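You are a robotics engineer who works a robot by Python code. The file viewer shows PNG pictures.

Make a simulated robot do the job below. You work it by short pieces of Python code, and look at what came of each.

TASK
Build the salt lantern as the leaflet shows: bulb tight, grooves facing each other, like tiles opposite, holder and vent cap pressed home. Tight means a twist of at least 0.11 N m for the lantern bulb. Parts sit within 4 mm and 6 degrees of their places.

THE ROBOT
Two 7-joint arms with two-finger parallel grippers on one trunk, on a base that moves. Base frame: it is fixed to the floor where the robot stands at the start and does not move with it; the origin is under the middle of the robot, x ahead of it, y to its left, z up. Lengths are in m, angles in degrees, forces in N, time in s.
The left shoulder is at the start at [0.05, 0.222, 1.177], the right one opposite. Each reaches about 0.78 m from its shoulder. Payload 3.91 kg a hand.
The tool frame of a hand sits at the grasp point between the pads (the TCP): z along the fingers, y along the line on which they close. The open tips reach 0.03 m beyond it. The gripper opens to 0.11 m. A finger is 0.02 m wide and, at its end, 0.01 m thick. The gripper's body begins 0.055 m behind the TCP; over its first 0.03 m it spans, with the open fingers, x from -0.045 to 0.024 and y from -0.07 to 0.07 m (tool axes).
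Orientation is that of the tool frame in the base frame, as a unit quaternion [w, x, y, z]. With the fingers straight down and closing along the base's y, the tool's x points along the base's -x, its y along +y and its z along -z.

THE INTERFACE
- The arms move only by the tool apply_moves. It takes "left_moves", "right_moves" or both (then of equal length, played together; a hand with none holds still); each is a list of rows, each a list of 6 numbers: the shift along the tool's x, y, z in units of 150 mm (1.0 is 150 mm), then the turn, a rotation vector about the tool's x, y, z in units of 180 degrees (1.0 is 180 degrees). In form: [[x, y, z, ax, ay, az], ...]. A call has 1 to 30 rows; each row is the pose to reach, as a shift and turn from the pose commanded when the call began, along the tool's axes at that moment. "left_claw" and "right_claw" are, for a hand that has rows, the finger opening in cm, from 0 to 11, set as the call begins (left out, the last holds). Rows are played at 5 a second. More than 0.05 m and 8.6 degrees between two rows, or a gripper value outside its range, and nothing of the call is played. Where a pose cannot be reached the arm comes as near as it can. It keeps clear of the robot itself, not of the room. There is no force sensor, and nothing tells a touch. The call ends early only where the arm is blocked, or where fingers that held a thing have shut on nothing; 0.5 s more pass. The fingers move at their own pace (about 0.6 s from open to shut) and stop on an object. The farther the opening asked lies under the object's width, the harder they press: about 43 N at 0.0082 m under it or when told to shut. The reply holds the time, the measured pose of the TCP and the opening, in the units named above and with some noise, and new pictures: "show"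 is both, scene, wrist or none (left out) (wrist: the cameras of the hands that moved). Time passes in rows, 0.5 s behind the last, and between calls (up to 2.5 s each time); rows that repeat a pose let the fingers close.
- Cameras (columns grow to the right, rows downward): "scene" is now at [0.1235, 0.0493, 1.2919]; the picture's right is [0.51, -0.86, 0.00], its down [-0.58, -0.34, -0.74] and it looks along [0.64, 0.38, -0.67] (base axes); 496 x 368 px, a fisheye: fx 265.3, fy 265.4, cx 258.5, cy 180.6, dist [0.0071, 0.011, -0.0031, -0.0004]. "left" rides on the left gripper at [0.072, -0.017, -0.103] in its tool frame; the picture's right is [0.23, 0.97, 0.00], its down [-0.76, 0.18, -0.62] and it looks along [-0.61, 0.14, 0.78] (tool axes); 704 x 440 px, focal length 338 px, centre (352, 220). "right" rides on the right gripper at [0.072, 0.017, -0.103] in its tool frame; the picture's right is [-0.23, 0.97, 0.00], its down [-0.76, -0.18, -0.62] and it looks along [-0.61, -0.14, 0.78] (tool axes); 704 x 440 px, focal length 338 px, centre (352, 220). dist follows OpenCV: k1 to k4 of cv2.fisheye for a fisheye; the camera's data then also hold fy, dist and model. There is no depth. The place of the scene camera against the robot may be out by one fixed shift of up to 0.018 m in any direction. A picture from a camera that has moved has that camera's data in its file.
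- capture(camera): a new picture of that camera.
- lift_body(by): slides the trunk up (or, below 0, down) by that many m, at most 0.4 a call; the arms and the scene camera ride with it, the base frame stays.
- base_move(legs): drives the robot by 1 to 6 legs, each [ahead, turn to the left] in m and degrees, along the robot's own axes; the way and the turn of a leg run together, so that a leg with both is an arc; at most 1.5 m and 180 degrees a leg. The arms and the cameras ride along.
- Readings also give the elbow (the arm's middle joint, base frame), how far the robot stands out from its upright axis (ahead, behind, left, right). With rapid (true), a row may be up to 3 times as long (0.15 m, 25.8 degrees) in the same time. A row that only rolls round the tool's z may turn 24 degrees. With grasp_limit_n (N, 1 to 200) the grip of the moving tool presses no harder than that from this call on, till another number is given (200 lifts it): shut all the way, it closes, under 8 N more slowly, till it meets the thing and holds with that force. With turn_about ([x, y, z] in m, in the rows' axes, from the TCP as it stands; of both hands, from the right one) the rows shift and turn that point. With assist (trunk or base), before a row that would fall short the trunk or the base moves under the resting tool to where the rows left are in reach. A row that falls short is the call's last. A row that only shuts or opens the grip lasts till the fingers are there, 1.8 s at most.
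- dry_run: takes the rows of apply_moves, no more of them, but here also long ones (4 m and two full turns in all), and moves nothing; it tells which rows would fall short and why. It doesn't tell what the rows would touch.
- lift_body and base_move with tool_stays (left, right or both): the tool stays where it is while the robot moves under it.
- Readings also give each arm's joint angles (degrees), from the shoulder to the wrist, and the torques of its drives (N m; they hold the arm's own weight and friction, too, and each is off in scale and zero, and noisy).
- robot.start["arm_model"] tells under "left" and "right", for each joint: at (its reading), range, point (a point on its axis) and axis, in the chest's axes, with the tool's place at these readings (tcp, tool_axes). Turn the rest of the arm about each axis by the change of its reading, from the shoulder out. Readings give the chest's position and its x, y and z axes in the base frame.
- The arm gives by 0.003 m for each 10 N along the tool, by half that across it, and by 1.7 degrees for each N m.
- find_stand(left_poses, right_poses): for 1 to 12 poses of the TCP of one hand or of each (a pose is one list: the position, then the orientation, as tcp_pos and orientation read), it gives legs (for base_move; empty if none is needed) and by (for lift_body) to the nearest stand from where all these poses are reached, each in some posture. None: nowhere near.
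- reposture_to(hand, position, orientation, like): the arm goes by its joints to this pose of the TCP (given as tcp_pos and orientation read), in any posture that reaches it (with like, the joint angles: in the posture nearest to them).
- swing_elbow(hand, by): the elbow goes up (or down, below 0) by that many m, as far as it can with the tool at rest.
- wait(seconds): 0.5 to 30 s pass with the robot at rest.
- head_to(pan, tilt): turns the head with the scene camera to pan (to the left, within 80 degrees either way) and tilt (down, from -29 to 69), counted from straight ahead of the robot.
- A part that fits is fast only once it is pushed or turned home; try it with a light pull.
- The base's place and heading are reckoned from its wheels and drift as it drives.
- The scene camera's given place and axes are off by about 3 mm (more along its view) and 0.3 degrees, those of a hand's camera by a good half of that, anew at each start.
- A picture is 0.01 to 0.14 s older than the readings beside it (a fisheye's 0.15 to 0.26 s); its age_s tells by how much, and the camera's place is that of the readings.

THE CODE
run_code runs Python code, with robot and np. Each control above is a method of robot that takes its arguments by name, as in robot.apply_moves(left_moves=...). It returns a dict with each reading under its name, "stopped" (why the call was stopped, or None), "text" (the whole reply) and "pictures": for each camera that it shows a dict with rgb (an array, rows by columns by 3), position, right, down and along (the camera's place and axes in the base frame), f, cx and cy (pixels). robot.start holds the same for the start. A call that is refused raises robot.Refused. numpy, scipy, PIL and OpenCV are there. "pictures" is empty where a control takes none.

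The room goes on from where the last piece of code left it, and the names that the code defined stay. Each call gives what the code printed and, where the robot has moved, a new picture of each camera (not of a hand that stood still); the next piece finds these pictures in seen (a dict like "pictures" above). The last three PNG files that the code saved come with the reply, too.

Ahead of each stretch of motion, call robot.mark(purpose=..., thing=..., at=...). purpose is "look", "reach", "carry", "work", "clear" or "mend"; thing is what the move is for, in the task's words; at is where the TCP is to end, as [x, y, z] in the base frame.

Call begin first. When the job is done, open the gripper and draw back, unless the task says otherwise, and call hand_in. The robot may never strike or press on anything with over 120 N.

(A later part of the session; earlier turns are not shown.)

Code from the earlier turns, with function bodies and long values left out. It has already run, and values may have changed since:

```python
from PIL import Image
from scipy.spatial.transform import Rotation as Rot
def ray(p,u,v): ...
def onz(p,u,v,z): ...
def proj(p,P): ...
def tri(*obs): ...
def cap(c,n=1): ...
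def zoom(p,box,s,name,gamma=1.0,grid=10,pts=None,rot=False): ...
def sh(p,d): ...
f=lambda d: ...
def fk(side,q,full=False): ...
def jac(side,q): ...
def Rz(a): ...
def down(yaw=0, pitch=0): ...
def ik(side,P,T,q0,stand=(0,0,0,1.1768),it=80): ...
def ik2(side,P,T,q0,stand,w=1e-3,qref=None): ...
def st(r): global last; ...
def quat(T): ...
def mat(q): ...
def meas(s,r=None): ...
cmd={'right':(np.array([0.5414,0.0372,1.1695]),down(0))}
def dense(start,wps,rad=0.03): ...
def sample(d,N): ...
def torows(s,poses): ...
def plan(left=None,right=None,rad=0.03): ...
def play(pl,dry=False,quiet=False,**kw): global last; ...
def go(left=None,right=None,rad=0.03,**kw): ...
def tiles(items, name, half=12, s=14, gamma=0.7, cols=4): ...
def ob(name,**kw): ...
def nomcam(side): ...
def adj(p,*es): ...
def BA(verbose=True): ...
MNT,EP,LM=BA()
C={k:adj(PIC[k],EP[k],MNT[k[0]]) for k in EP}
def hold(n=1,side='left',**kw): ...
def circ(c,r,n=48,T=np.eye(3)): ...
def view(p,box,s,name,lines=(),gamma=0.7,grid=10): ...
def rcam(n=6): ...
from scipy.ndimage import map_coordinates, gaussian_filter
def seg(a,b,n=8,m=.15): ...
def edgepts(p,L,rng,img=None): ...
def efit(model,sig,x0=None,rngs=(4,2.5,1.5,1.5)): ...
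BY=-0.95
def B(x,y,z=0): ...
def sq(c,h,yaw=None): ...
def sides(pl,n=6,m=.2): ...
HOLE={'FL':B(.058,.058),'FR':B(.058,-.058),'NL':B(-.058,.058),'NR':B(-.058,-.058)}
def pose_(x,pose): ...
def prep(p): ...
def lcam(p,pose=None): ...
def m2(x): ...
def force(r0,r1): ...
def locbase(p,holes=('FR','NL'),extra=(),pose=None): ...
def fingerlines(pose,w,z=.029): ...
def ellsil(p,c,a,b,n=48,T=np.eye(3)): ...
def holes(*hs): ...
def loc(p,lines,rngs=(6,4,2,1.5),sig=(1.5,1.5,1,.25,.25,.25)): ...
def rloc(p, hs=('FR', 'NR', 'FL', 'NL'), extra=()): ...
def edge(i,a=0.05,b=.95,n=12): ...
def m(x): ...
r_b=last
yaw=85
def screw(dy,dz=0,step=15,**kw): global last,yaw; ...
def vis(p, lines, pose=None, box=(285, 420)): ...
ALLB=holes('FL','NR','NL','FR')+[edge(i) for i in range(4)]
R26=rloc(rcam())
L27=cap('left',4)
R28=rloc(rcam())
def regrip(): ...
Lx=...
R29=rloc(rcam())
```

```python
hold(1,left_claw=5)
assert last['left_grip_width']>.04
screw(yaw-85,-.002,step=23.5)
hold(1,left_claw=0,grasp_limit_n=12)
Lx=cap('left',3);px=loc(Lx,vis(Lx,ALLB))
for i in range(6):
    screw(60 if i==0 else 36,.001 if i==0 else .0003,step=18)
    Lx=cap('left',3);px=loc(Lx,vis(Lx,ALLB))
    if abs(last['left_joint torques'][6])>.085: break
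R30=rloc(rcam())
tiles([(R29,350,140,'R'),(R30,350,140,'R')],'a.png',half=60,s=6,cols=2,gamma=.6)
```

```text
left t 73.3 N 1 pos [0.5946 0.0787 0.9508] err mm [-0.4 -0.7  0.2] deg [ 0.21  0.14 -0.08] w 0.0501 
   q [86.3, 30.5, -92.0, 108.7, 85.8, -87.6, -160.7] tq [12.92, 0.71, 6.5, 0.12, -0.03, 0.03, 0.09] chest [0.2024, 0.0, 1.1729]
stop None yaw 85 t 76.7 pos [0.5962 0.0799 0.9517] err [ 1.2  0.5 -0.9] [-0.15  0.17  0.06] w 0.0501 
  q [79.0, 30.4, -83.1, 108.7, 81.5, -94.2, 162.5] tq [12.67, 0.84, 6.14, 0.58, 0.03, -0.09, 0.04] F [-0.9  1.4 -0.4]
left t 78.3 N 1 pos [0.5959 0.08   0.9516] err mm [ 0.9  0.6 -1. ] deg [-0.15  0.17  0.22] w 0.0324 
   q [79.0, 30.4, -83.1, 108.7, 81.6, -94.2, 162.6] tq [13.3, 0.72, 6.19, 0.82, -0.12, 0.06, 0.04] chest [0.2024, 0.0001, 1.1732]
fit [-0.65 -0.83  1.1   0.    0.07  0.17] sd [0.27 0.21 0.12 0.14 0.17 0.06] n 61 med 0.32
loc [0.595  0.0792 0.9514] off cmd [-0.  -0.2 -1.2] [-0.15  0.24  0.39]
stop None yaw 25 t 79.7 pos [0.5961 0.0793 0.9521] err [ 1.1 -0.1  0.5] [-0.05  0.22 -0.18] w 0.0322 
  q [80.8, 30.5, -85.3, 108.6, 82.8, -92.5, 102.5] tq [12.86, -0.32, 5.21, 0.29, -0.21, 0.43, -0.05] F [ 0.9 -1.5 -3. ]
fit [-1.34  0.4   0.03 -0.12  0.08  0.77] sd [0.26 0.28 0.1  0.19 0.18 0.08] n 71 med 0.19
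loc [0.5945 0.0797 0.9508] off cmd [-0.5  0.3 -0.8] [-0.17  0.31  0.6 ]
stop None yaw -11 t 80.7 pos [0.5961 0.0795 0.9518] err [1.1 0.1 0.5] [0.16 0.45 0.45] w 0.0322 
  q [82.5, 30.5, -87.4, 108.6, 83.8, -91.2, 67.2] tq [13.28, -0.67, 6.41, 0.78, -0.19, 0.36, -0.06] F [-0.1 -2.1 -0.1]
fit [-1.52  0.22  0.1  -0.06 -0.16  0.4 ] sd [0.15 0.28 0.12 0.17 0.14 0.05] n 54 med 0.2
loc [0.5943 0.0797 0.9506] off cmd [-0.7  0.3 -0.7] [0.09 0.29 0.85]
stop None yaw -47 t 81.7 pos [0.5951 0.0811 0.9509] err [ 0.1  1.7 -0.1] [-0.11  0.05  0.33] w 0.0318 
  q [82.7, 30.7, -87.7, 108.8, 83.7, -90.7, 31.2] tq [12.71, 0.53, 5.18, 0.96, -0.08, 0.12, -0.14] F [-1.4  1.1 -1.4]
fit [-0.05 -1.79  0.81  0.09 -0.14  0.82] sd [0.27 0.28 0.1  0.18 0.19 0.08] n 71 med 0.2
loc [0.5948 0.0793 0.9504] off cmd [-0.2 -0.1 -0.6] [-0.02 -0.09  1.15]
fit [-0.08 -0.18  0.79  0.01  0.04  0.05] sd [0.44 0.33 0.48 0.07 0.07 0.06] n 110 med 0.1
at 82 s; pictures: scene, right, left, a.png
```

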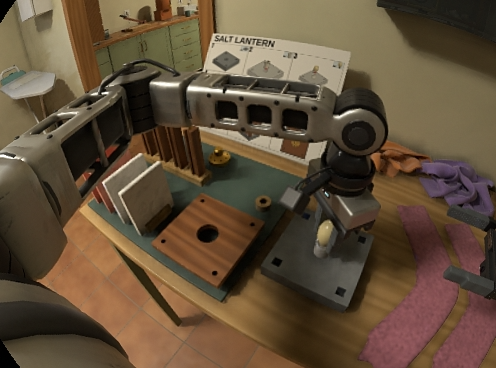

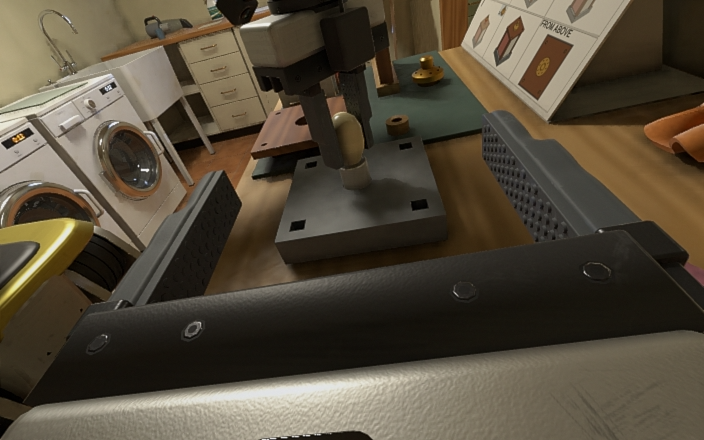

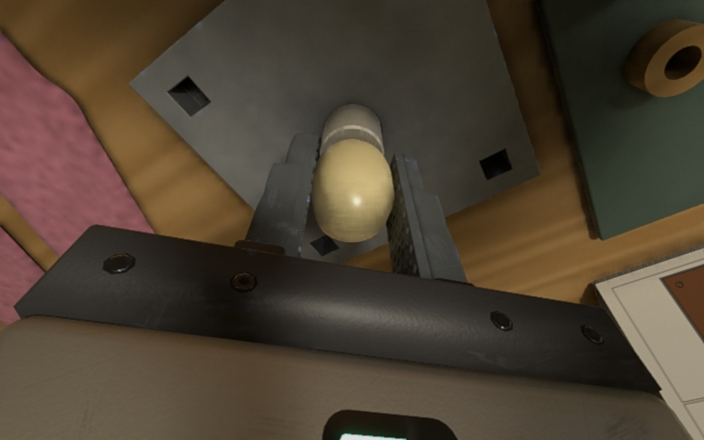

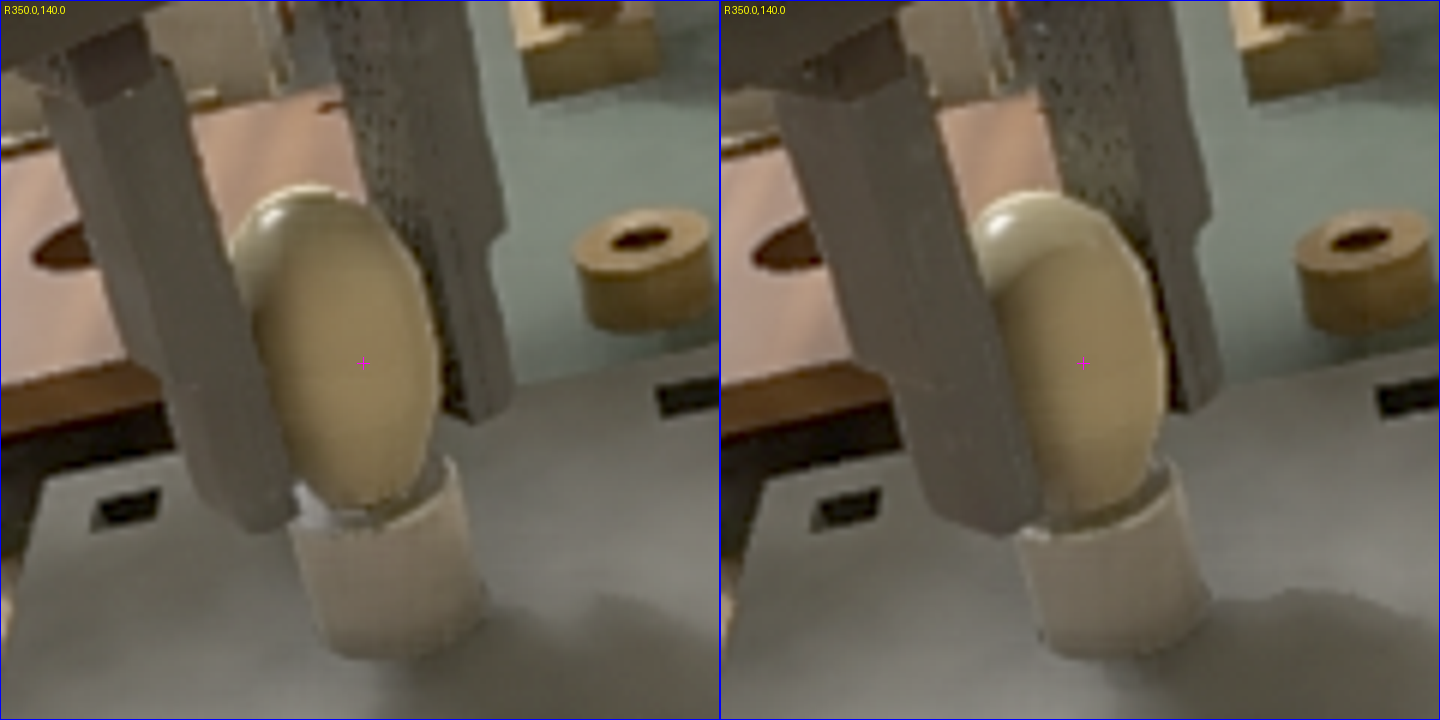

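```python
screw(12,0,step=6,grasp_limit_n=16)
Lx=cap('left',3);px=loc(Lx,vis(Lx,ALLB))
```

```text
stop None yaw -59 t 82.6 pos [0.5952 0.0809 0.951 ] err [0.2 1.5 0. ] [ 0.1  -0.06  0.18] w 0.0317 
  q [82.8, 30.6, -87.8, 108.7, 83.7, -90.7, 19.2] tq [12.57, 0.52, 5.5, 0.87, -0.05, 0.16, -0.16] F [-1.2  0.8 -1.4]
fit [-0.01 -2.    0.75  0.03  0.03  0.25] sd [0.27 0.28 0.1  0.19 0.18 0.08] n 70 med 0.29
loc [0.5949 0.0789 0.9505] off cmd [-0.1 -0.5 -0.5] [ 0.13 -0.03  0.43]
at 83 s; pictures: scene, left
```

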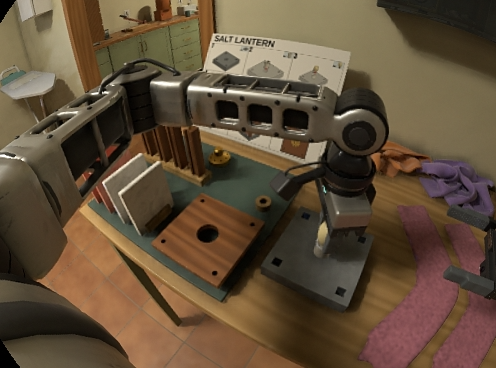

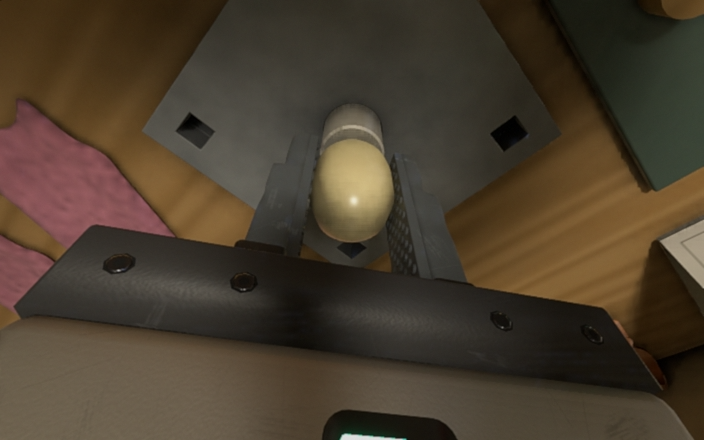

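```python
screw(12,0,step=4,grasp_limit_n=22)
Lx=cap('left',3);px=loc(Lx,vis(Lx,ALLB))
```

```text
stop None yaw -71 t 83.6 pos [0.595 0.081 0.951] err [0.  1.6 0. ] [0.   0.   0.12] w 0.0315 
  q [83.4, 30.7, -88.5, 108.8, 84.1, -90.1, 7.3] tq [12.58, 0.72, 5.19, 1.11, -0.06, 0.1, -0.16] F [-1.8  1.5 -1.3]
fit [ 0.08 -1.85  0.68 -0.06 -0.05  0.51] sd [0.27 0.26 0.11 0.18 0.18 0.08] n 70 med 0.3
loc [0.5948 0.0792 0.9504] off cmd [-0.2 -0.2 -0.6] [-0.06 -0.05  0.63]
at 84 s; pictures: scene, left
```

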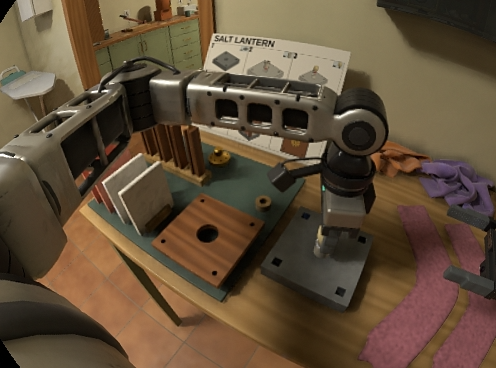

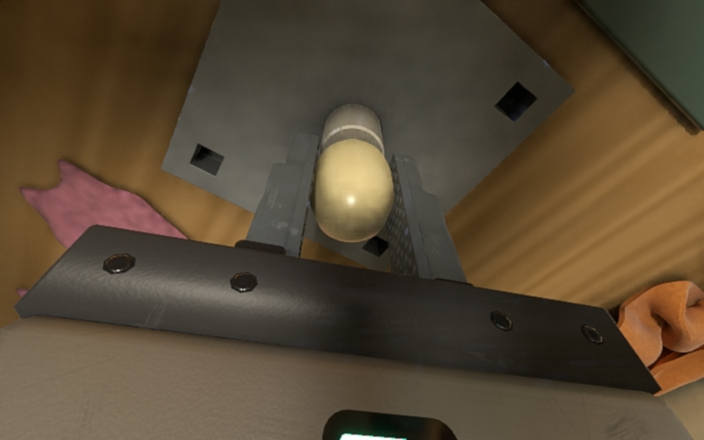

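```python
La=cap('left',24);Ra=rcam(24)
screw(24,0,step=8)
Lb=cap('left',24);Rb=rcam(24);px=loc(Lb,vis(Lb,ALLB))
def hp(p,box,s,k=12,sg=3):
    a=p['rgb'].astype(float).mean(2);a=a/gaussian_filter(a,sg)-1
    return Image.fromarray(np.clip(128+a*128*k,0,255).astype(np.uint8)).crop(box).resize(((box[2]-box[0])*s,(box[3]-box[1])*s),Image.BICUBIC)
o=Image.new('L',(1400,1050));o.paste(hp(La,(302,95,402,245),7,20),(0,0));o.paste(hp(Lb,(302,95,402,245),7,20),(700,0));o.save('a.png')
o=Image.new('L',(1400,1100));o.paste(hp(Ra,(315,95,385,205),10,15),(0,0));o.paste(hp(Rb,(315,95,385,205),10,15),(700,0));o.save('b.png')
```

```text
stop None yaw -95 t 84.5 pos [0.5948 0.0812 0.9509] err [-0.2  1.8 -0.1] [-0.08 -0.08 -0.03] w 0.0315 
  q [83.6, 30.8, -88.7, 108.9, 84.2, -89.9, -16.9] tq [12.61, 0.56, 5.19, 0.76, -0.03, 0.1, -0.17] F [-1.   1.1 -1.8]
fit [ 0.05 -1.98  0.78  0.05  0.04  0.74] sd [0.25 0.2  0.11 0.14 0.16 0.06] n 61 med 0.29
loc [0.5945 0.0792 0.9504] off cmd [-0.5 -0.2 -0.6] [-0.04 -0.03  0.71]
at 84 s; pictures: scene, left, a.png, b.png
```

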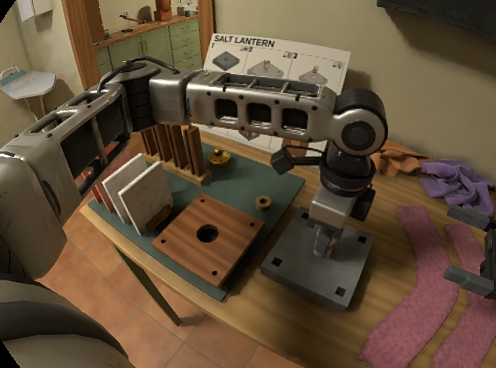

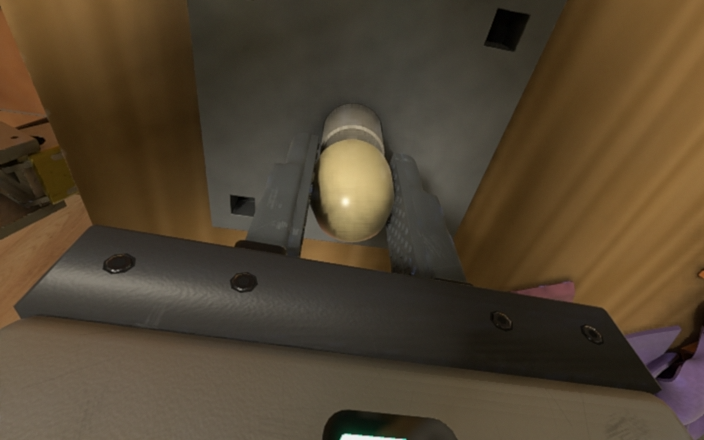

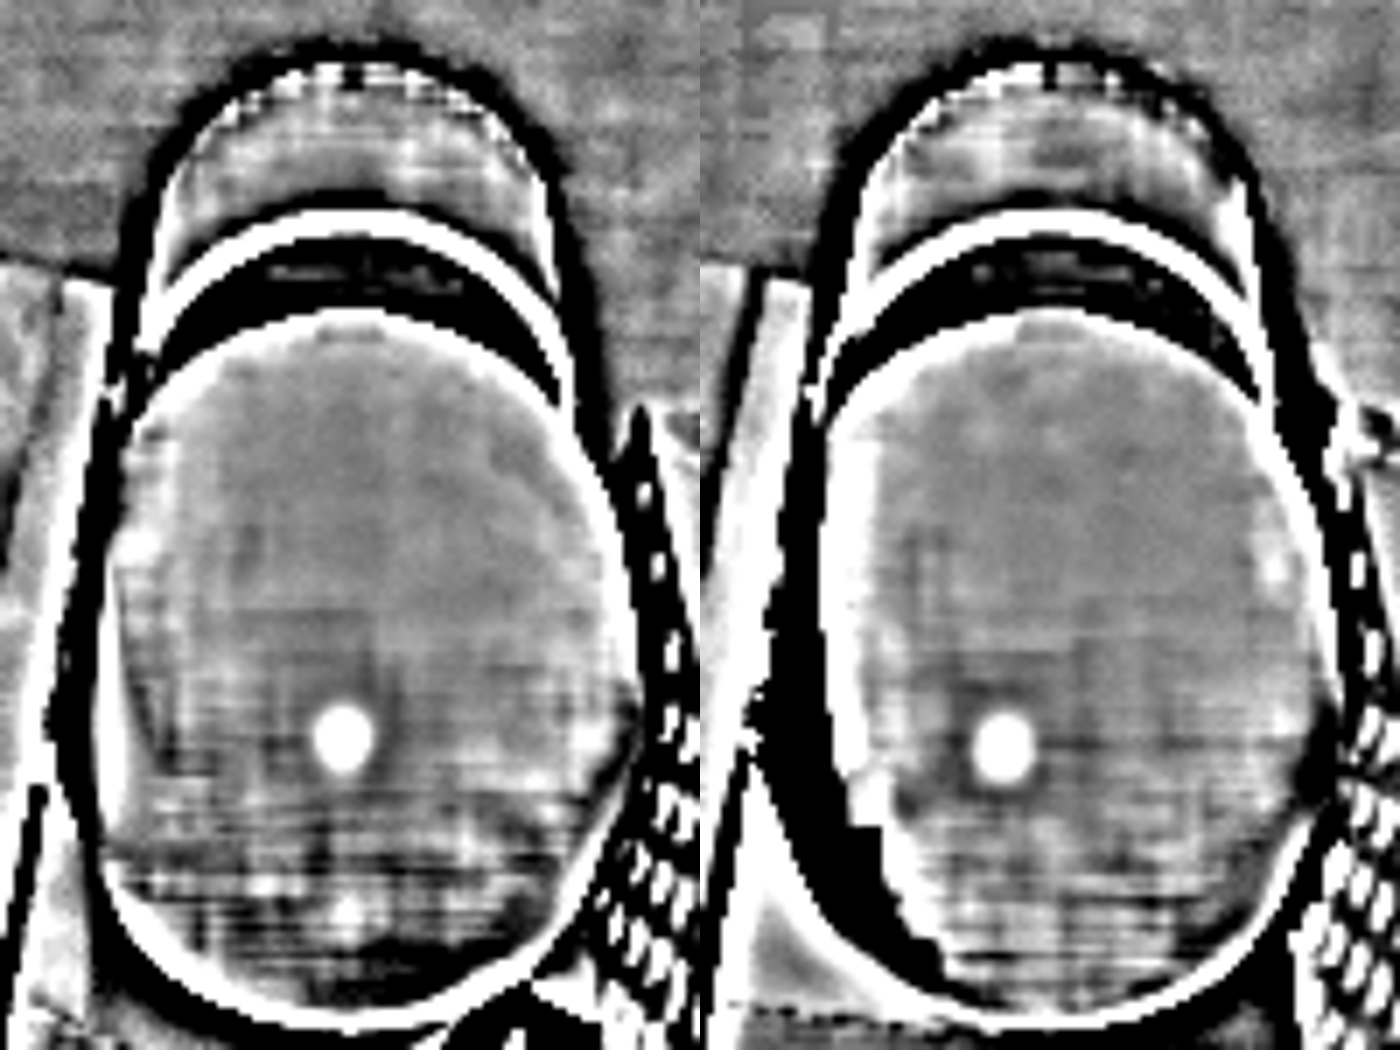

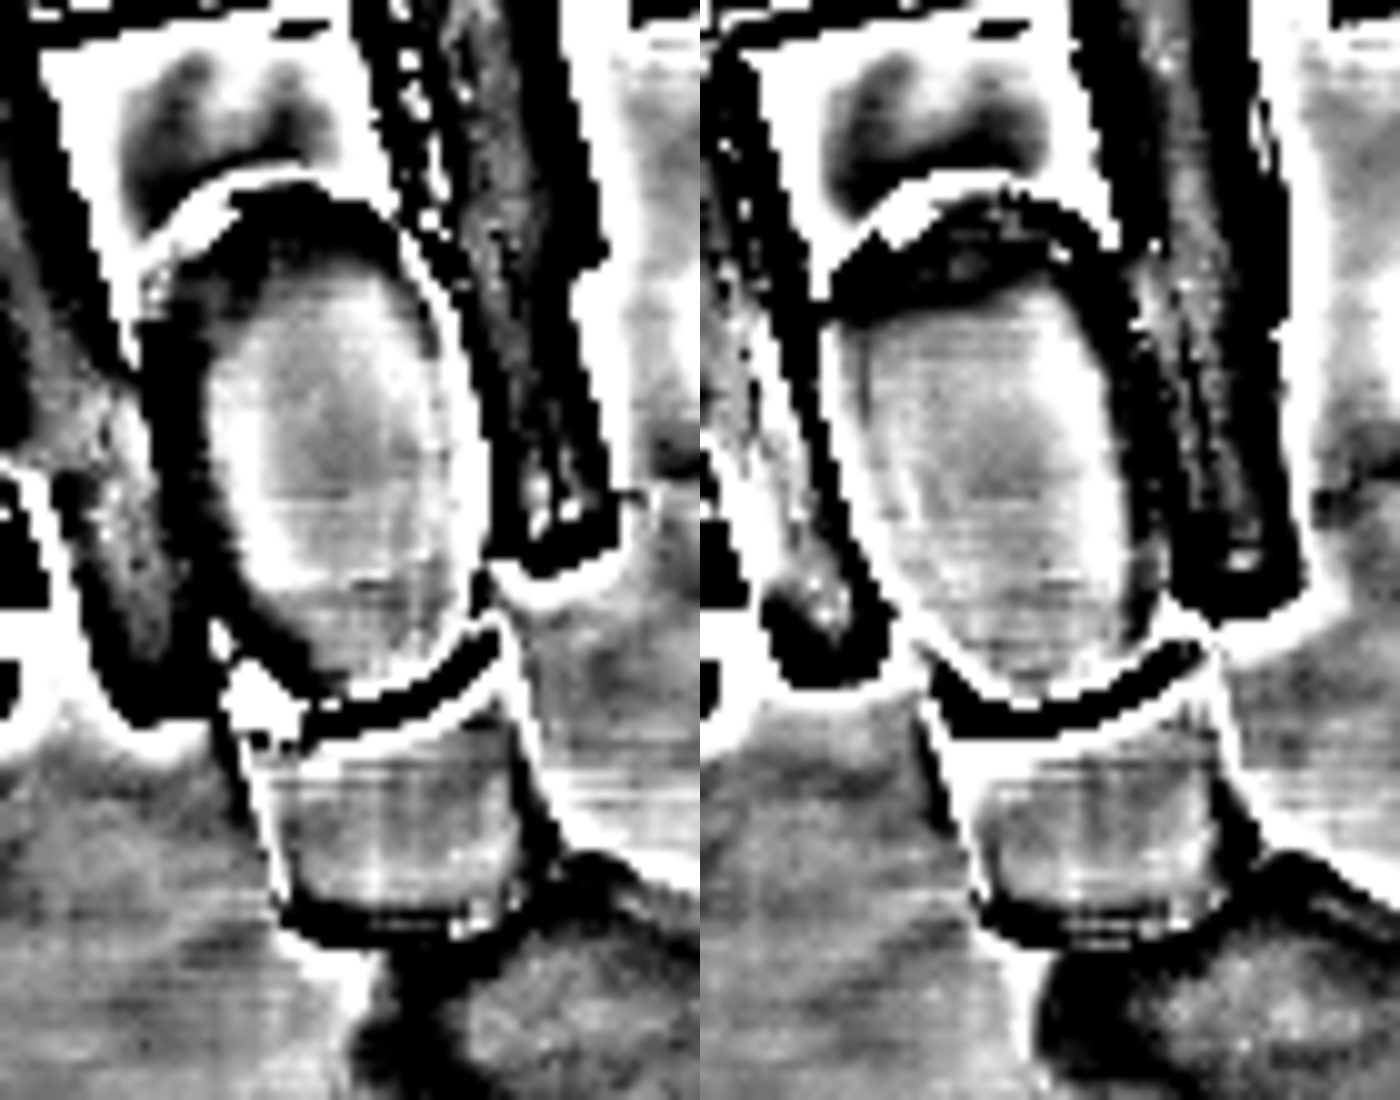

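```python
P,T_=cmd['left']
go(left=[(P+[0,0,.005],T_,.003)]);print('F',force(r_b,last))
Lx=cap('left',4);px=loc(Lx,vis(Lx,ALLB))
R31=rloc(rcam())
tiles([(Lb,352,170,'before'),(Lx,352,170,'pull'),(Rb,350,150,'before'),(R31,350,150,'pull')],'a.png',half=75,s=4,cols=2,gamma=.6)
```

```text
left t 85.2 N 2 pos [0.595  0.0812 0.9513] err mm [ 0.   1.8 -4.7] deg [ 0.    0.   -0.11] w 0.0315 
   q [84.6, 30.8, -89.7, 109.0, 84.9, -89.1, -16.8] tq [16.3, 0.09, 8.94, 0.36, -0.12, -0.17, 0.01] chest [0.2023, 0.0008, 1.1736]
F [0.5 0.1 8.6]
fit [-0.1  -2.03  0.72  0.04  0.06  0.2 ] sd [0.26 0.21 0.12 0.15 0.16 0.07] n 61 med 0.29
loc [0.5946 0.0792 0.9507] off cmd [-0.4 -0.2 -5.3] [0.04 0.06 0.09]
fit [0.17 0.03 0.32 0.   0.05 0.01] sd [0.43 0.33 0.46 0.06 0.07 0.06] n 110 med 0.1
at 85 s; pictures: scene, right, a.png
```

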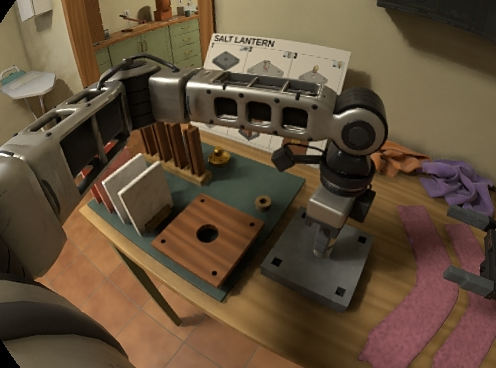

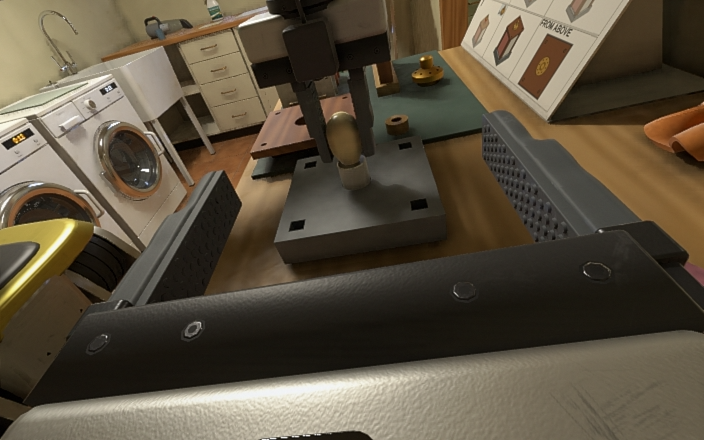

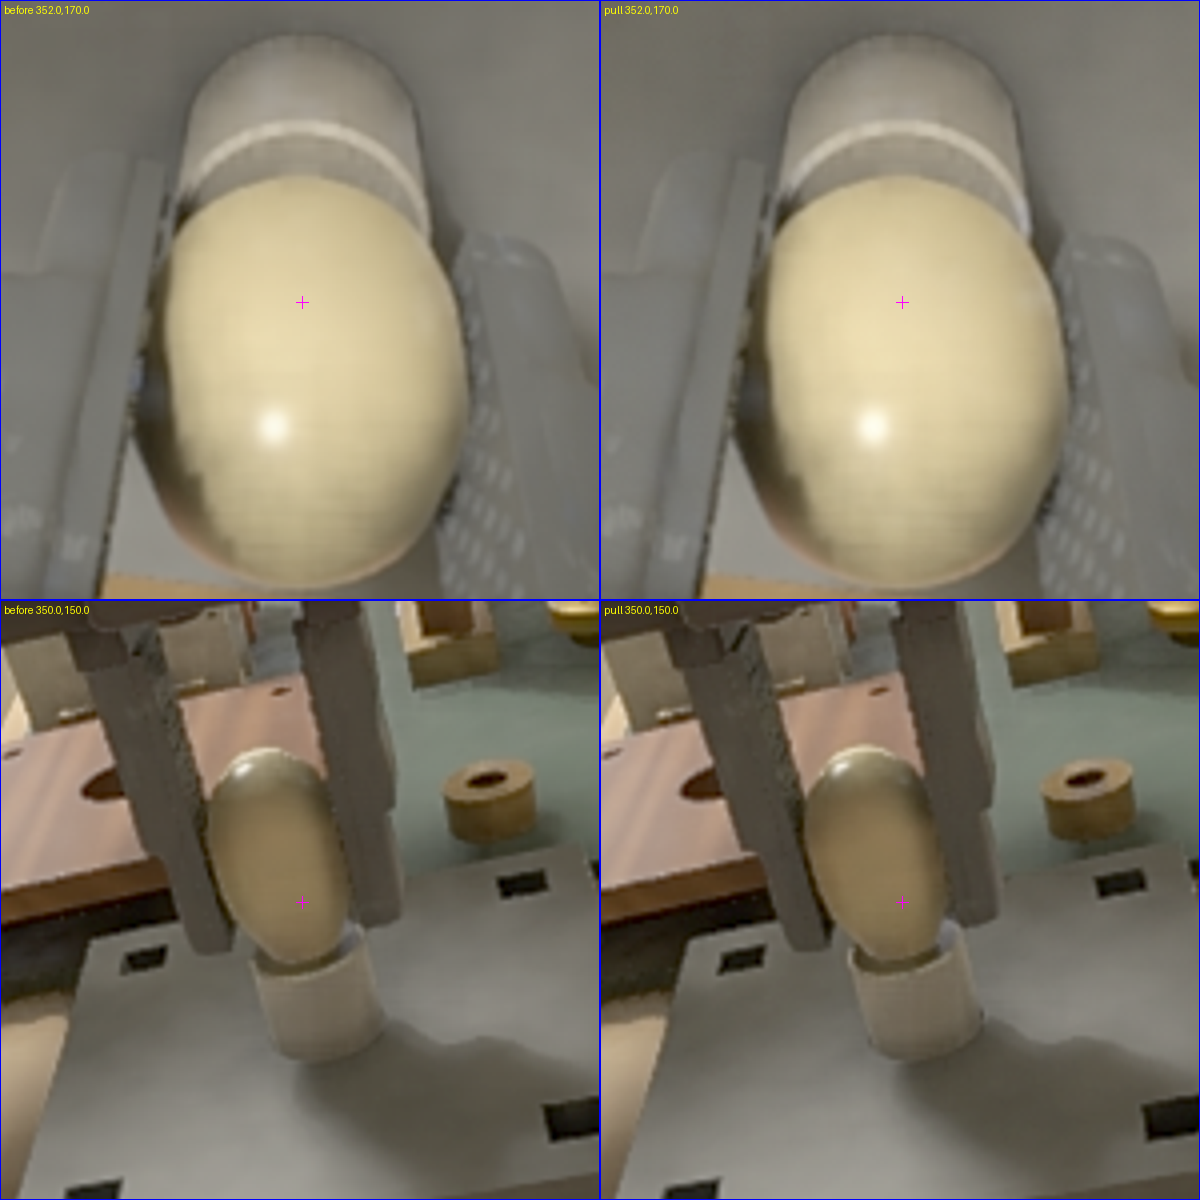

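```python
robot.mark(purpose='clear',thing='bulb',at=[.595,.08,1.02])
hold(1,left_claw=5,grasp_limit_n=200)
assert last['left_grip_width']>.04
robot.mark(purpose='reach',thing='first post',at=[.6525,.400,1.0])
go(left=[([.596,.082,1.03],down(-95),.04),([.6525,.400,1.075],down(-90)),([.6525,.400,1.05],down(-90),.025)])
L32=cap('left',6)
PROF=np.array([(12,-12),(12,12),(6,12),(6,7),(-6,7),(-6,12),(-12,12),(-12,6),(-7,6),(-7,-6),(-12,-6),(-12,-12),(12,-12)])*1e-3
def postlines(c,R=np.eye(3),h=.12):
    top=np.array(c)+np.c_[PROF,np.zeros(len(PROF))]@R.T;bot=top-R[:,2]*h
    return [top,bot]+[np.array([top[i],bot[i]]) for i in (0,1,6,11)]
c=lcam(L32,(meas('left')[0]+[-.0003,0,-.001],meas('left')[1]))
view(c,(280,20,430,180),7,'a.png',postlines([.6525,.400,1.005]))
```

```text
left t 85.8 N 1 pos [0.5951 0.0787 0.9552] err mm [ 0.1 -0.7 -0.8] deg [-0.08  0.08 -0.11] w 0.0504 
   q [85.0, 30.7, -89.3, 109.0, 85.3, -89.5, -16.8] tq [12.52, -0.15, 5.84, 0.55, -0.08, -0.07, 0.06] chest [0.2018, 0.0007, 1.1739]
left t 88.4 N 11 pos [0.6526 0.4018 1.0502] err mm [0.1 1.8 0.2] deg [-0.16 -0.    0.16] w 0.0504 
   q [91.6, 67.3, -79.5, 89.5, 90.6, -102.0, -67.7] tq [11.36, 0.6, 6.23, 0.29, -0.15, 0.03, 0.09] chest [0.202, 0.0004, 1.173]
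at 88 s; pictures: scene, right, left, a.png
```

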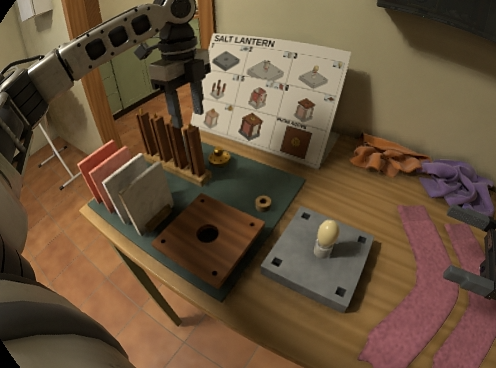

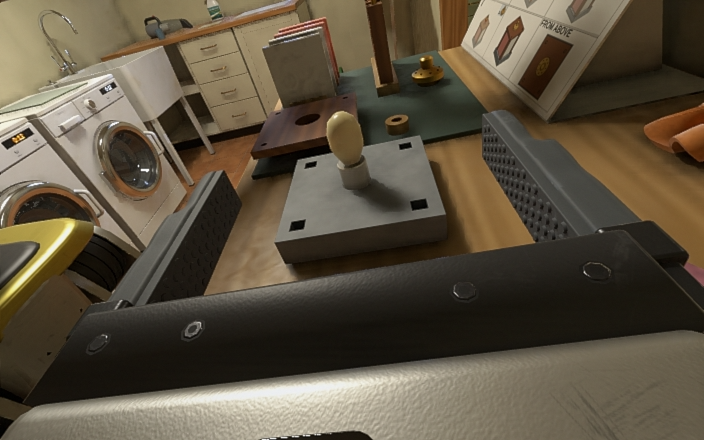

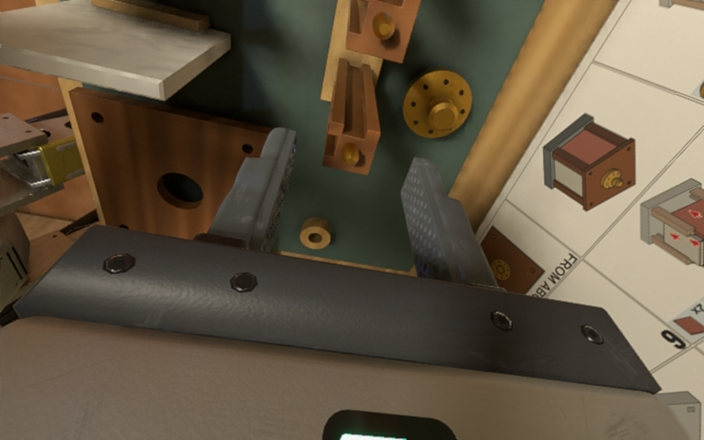

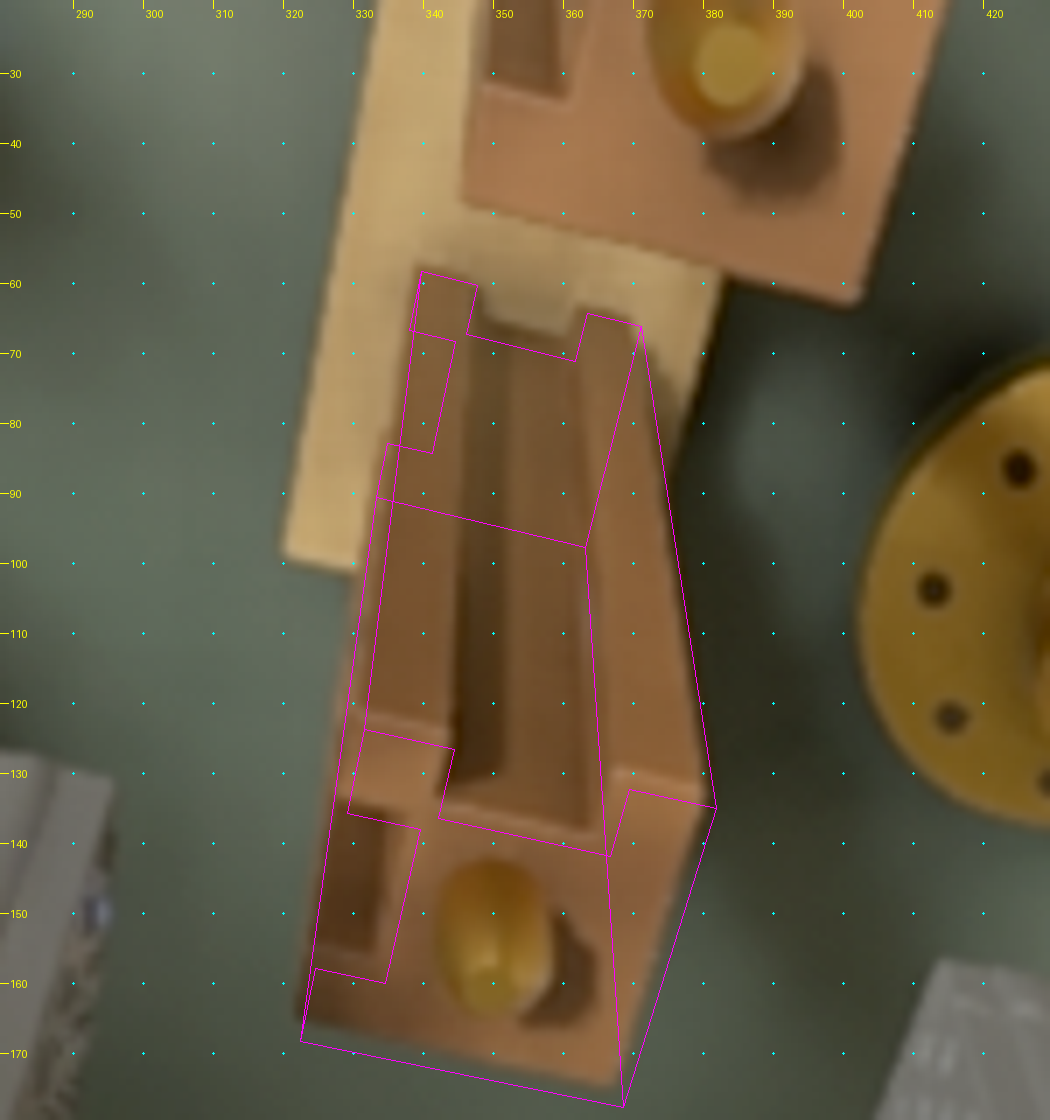

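```python
PROF=np.array([(12,-12),(12,12),(5.5,12),(5.5,7),(-5.5,7),(-5.5,12),(-12,12),(-12,5.5),(-7,5.5),(-7,-5.5),(-12,-5.5),(-12,-12),(12,-12)])*1e-3
p32=loc(L32,[circ(LM[k],.0044,16) for k in ('rFL','rNL')]);c32=lcam(L32,p32)
def m(x):
    t1=postlines(np.array([.6525,.400,1.003])+x[:3]*1e-3,h=.119+x[3]*1e-3);t2=postlines(np.array([.6525,.456,1.003])+np.array([x[4],x[5],x[2]])*1e-3)
    return [(c32,sides(t1[0])[i]) for i in (0,1,5,11)]+[(c32,sides(t1[1])[i]) for i in (1,5)]+[(c32,seg(*t1[3]))]+[(c32,sides(t2[0])[i]) for i in (0,10,11)]+[(C['R3'],sides(t1[1])[11]),(C['R3'],seg(*t1[2])),(C['R3'],seg(*t1[5]))]
x=efit(m,[3,3,3,3,3,3])
gp=np.array([.6522,.4003,.997])
go(left=[(gp,down(-90),.02)])
hold(1,left_claw=0)
L33=cap('left',4);p33=loc(L33,[circ(LM[k],.0044,16) for k in ('rNL',)])
robot.mark(purpose='carry',thing='first post',at=(HOLE['FR']+[0,0,.112]).tolist())
go(left=[(gp+[0,0,.01],down(-90),.006),(gp+[0,0,.042],down(-90),.014)])
L34=cap('left',6);R34=rloc(rcam())
tiles([(L33,352,165,'grip'),(L34,352,165,'lift'),(R34,385,90,'R')],'a.png',half=90,s=3,cols=3,gamma=.6)
```

```text
fit [ 0.34 -0.8  -0.   -0.1  -0.06  0.11] sd [0.54 0.84 0.74 0.25 0.17 0.13] n 34 med 0.19
loc [0.6526 0.401  1.0489] off cmd [ 0.1  1.  -1.1] [-0.26 -0.06  0.27]
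fit [-0.43 -0.04  0.39 -1.2  -0.74 -0.98] sd [0.09 0.12 0.28 0.33 0.1  0.1 ] n 83 med 0.1
left t 89.6 N 4 pos [0.6521 0.4012 0.9973] err mm [-0.1  0.9  0.3] deg [-0.16 -0.    0.16] w 0.0504 
   q [87.0, 68.7, -83.8, 91.2, 89.1, -93.5, -67.4] tq [10.8, 1.24, 6.33, 0.3, -0.05, 0.02, 0.06] chest [0.2022, -0.0005, 1.174]
left t 90.6 N 1 pos [0.6521 0.4012 0.9974] err mm [-0.1  0.9  0.4] deg [-0.16 -0.    0.16] w 0.0233 
   q [87.0, 68.7, -83.8, 91.2, 89.1, -93.5, -67.4] tq [11.05, 1.03, 6.43, 0.12, -0.07, 0.01, 0.02] chest [0.2022, -0.0005, 1.174]
fit [ 0.74 -0.2  -0.18  0.   -0.06  0.04] sd [1.06 0.99 0.91 0.24 0.22 0.22] n 17 med 0.09
loc [0.6525 0.401  0.9959] off cmd [ 0.3  0.7 -1.1] [-0.16 -0.06  0.2 ]
left t 91.9 N 5 pos [0.652  0.4001 1.0381] err mm [-0.2 -0.2 -0.9] deg [-0.16 -0.    0.16] w 0.0233 
   q [90.9, 67.8, -81.0, 90.1, 90.4, -99.8, -67.5] tq [11.61, -0.05, 6.25, -0.27, -0.03, -0.13, 0.0] chest [0.2023, -0.0005, 1.174]
fit [ 0.08 -0.3   0.81  0.01  0.04  0.03] sd [0.44 0.35 0.49 0.07 0.07 0.06] n 110 med 0.2
at 92 s; pictures: scene, left, a.png
```

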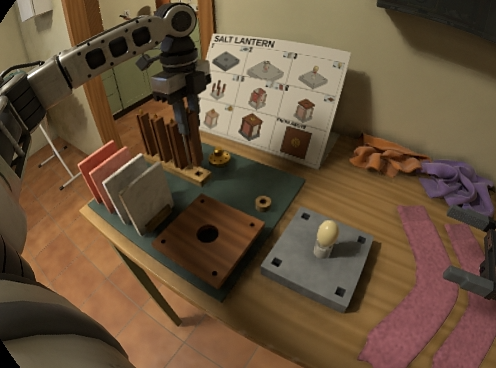

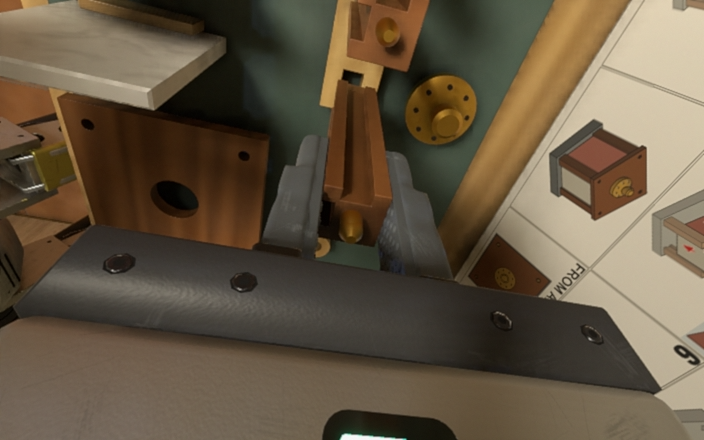

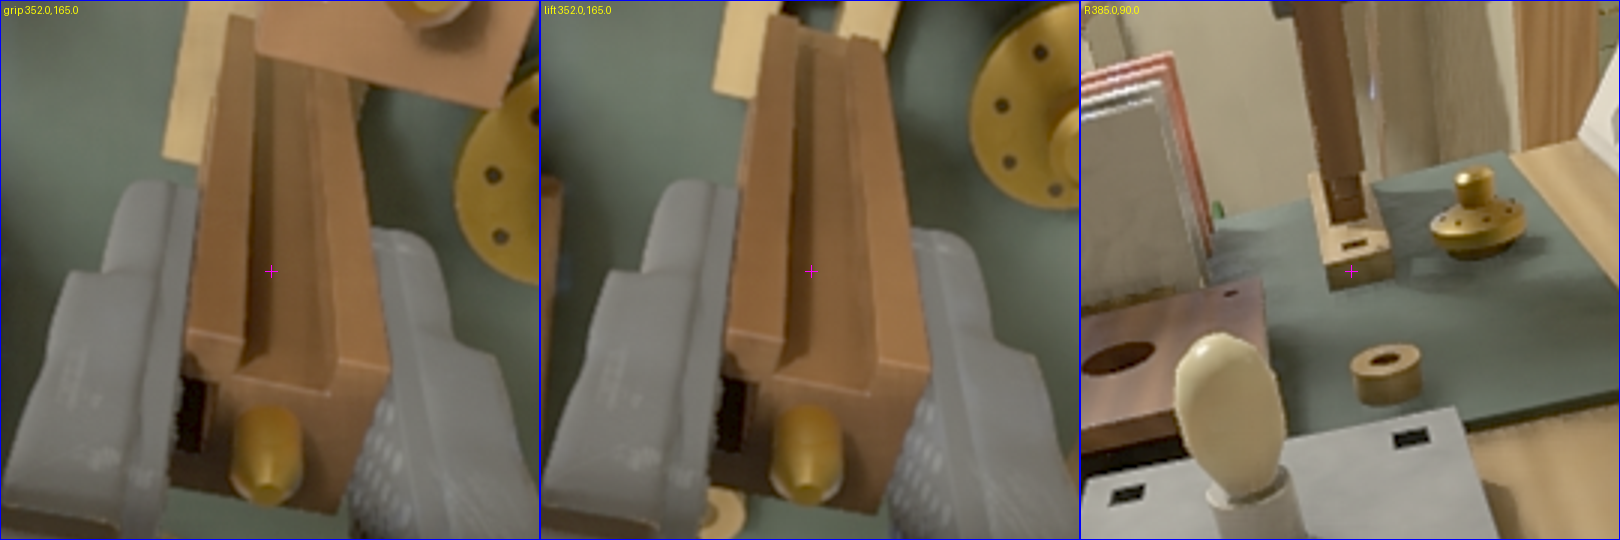

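```python
H=HOLE['FR'];Ty=down(-90+BY-.2)
go(left=[([.657,.33,1.05],down(-90),.035),([H[0]+.001,H[1],1.05],Ty),([H[0]+.0003,H[1],1.028],Ty,.012)],rad=.02)
L35=cap('left',6);R35=rloc(rcam(),hs=('FR','NR','NL'))
p35=loc(L35,vis(L35,ALLB));c=lcam(L35,p35);P,T_=p35
Rp=T_@down(-90).T
top=P+T_@[.001,0,-.0075]
def tenon(top,Rp,h=.118,l=.016,w=.0065):
    return [np.array([top+Rp@[a*w,b*w,-h-l] for a,b in [(1,1),(-1,1),(-1,-1),(1,-1),(1,1)]])]
ls=postlines(top,Rp,.118)+tenon(top,Rp)+[np.array(sq(H,.007))]
view(c,(310,55,400,135),12,'a.png',ls)
view(R35,(385,150,445,220),14,'b.png',ls)
```

```text
left t 94.6 N 12 pos [0.6507 0.0201 1.0282] err mm [-1.3 -0.6  0.2] deg [-0.24  0.41 -0.15] w 0.0233 
   q [91.7, 16.2, -83.8, 87.7, 91.7, -96.6, -19.6] tq [15.39, 0.98, 6.49, -0.14, -0.07, 0.03, 0.06] chest [0.2021, 0.0007, 1.1721]
fit [-0.06 -0.4   0.9   0.02  0.02  0.02] sd [0.46 0.42 0.53 0.08 0.07 0.07] n 86 med 0.1
fit [ 0.13 -0.37 -1.04 -0.02 -0.12  0.06] sd [0.61 0.57 0.52 0.23 0.24 0.1 ] n 53 med 0.2
loc [0.6505 0.0197 1.0259] off cmd [-1.5 -1.  -2.1] [-0.25  0.28 -0.09]
at 95 s; pictures: scene, right, left, a.png, b.png
```

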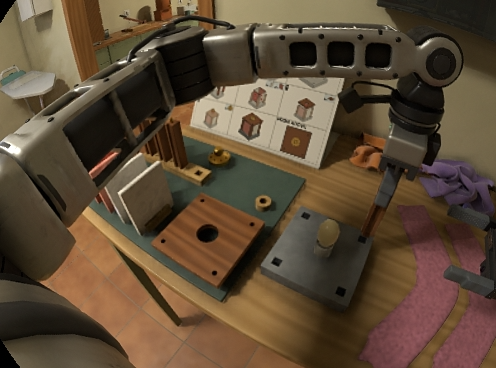

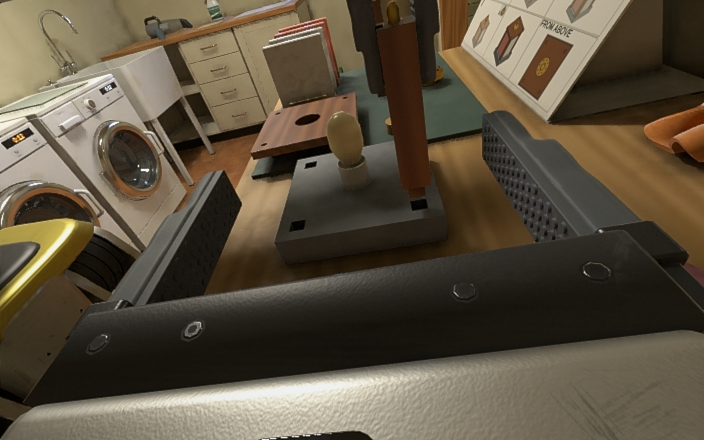

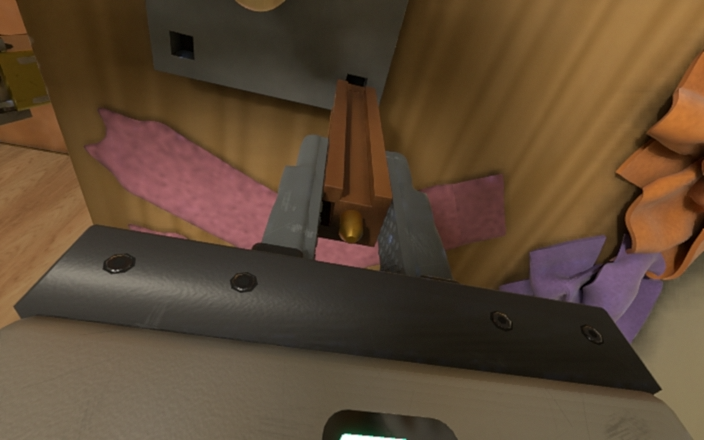

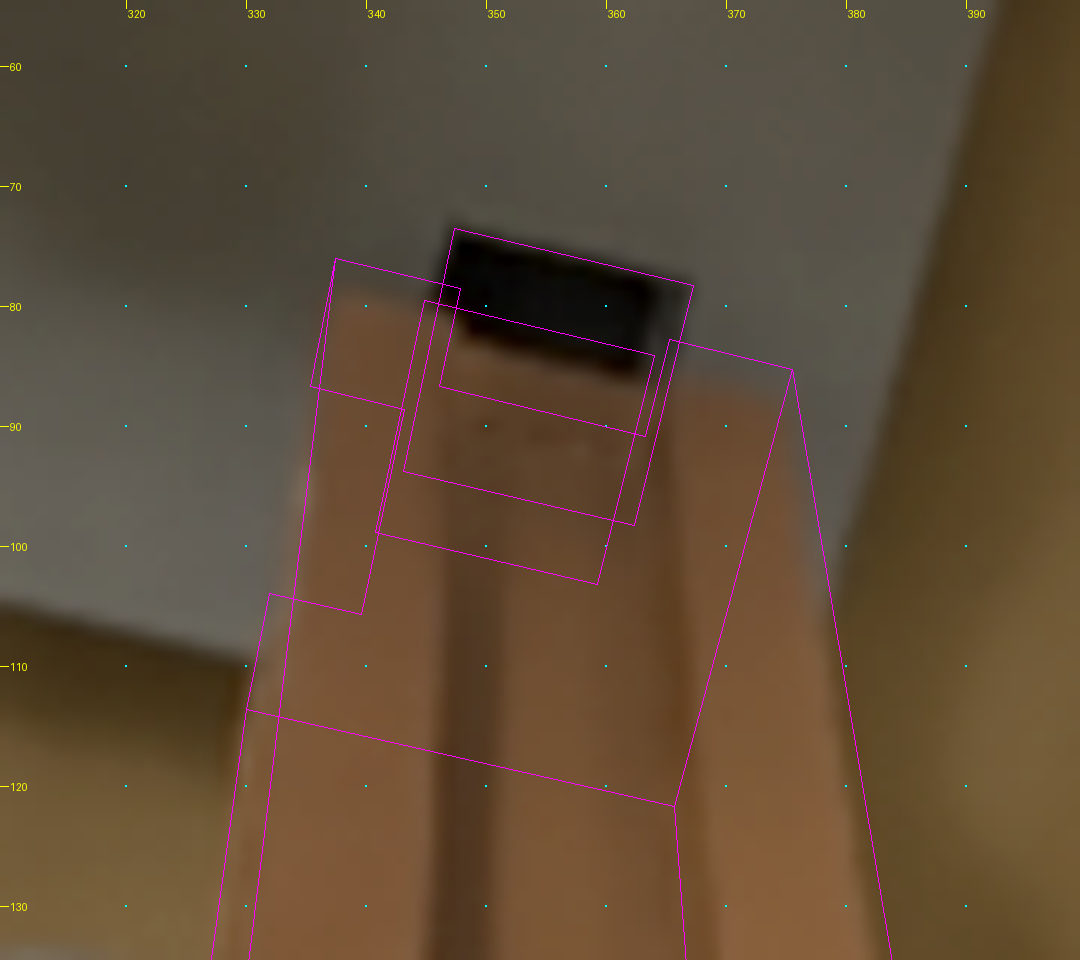

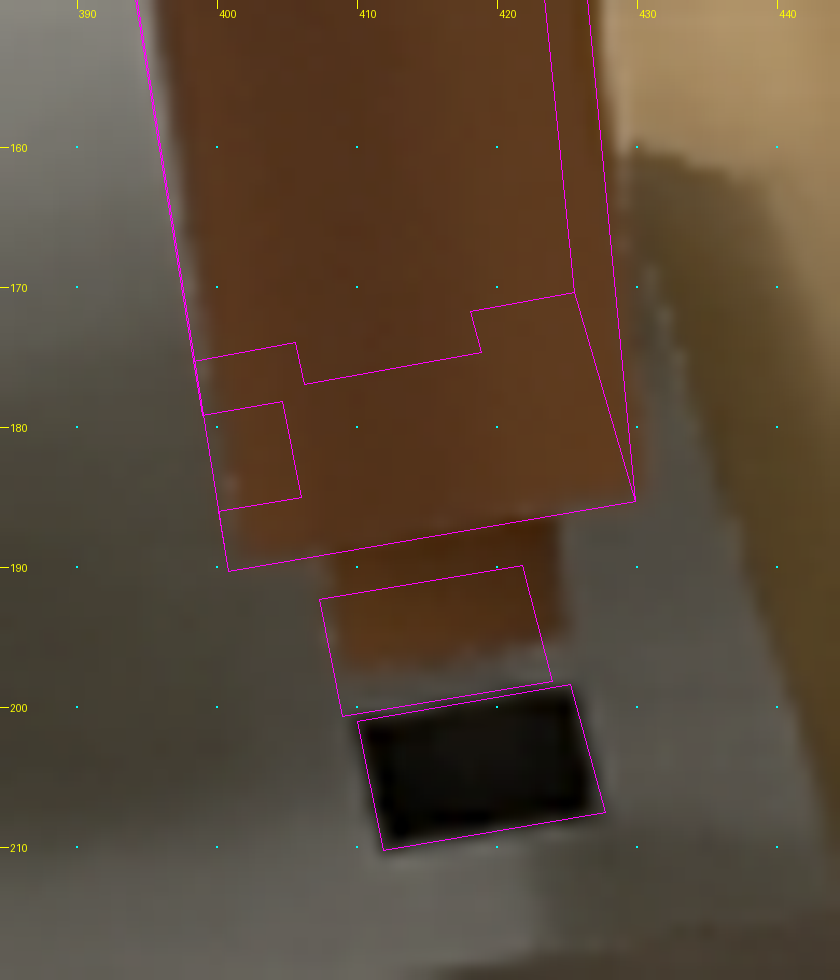

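```python
PH=.118;TL=.013;TW=.00655
def postedges(cam,b,R,h=None,vr=(.03,.55),top=False,ten=False,bot=True,tl=None,tw=None):
    # b: centre of the shoulder (bottom of the body)
    h=h or PH;tl=tl or TL;tw=tw or TW
    pr=np.array(b)+np.c_[PROF,np.zeros(len(PROF))]@R.T;up=R[:,2];o=np.array(cam['position']);out=[]
    faces={0:([0],R[:,0]),1:([1,5],R[:,1]),2:([6,10],-R[:,0]),3:([11],-R[:,1])}
    for idx,n in faces.values():
        facing=(o-pr[idx[0]])@n>0.02
        for i in idx:
            k=3 if len(idx)>1 else 8
            if facing and bot: out.append(seg(pr[i],pr[i+1],k,.25) if not(ten and k==8) else np.vstack([seg(pr[i],pr[i+1],20,.06)[[0,1,2,-3,-2,-1]]]))
            if top and abs((o-b)@n)>.04: out.append(seg(pr[i]+up*h,pr[i+1]+up*h,k,.25))
    cs=[pr[i] for i in (0,1,6,11)];d=np.array(b)-o;s=np.cross(d,up)
    a=[((c_-o)@s)/((c_-o)@(d-up*(d@up))) for c_ in cs]
    for c_ in (cs[np.argmin(a)],cs[np.argmax(a)]): out.append(c_+np.linspace(*vr,10)[:,None]*h*up)
    if ten:
        q=[np.array(b)+R@[i*tw,j*tw,-tl] for i,j in [(1,1),(-1,1),(-1,-1),(1,-1)]];q.sort(key=lambda p:p[1]);out.append(seg(q[0],q[1],6,.2))
        for p_ in q[:2]: out.append(seg(p_,p_+up*.007,3,.25))
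    return out
def rv(x): return Rot.from_rotvec(np.radians(x)).as_matrix()
b0=P+T_@[-.0005,0.0003,.1103]
def m(x):
    b=b0+x[:3]*1e-3;R=rv(x[3:6])@Rp;h=.118+x[6]*1e-3
    return [(c,l) for l in postedges(c,b,R,h,top=True)]+[(R35,l) for l in postedges(R35,b,R,h,top=True,ten=True,tl=.013+x[7]*1e-3,tw=.0065+x[8]*1e-3)]
x=efit(m,[2,2,2,1,1,.5,2,2,.5]);b=b0+x[:3]*1e-3;R=rv(x[3:6])@Rp
print('shoulder',b-H,'tip',b-R[:,2]*.013-H,'tilt',np.degrees(Rot.from_matrix(R@Rz(-BY)).as_rotvec()),'in tool',T_.T@(b-P))
view(c,(290,55,420,255),6,'a.png',[l for cc,l in m(x) if cc is c])
view(R35,(350,0,460,220),5,'b.png',[l for cc,l in m(x) if cc is R35])
```

```text
fit [ 0.19  0.32  1.06  1.13  0.05 -0.1  -2.2   3.58  0.47] sd [0.13 0.13 0.2  0.09 0.18 0.27 0.25 0.38 0.23] n 82 med 0.29
shoulder [-0.0013 -0.0017  0.0282] tip [-0.0013 -0.0015  0.0152] tilt [ 0.8767  0.3333 -0.3851] in tool [-0.0002  0.0005  0.1092]
at 95 s; pictures: a.png, b.png
```

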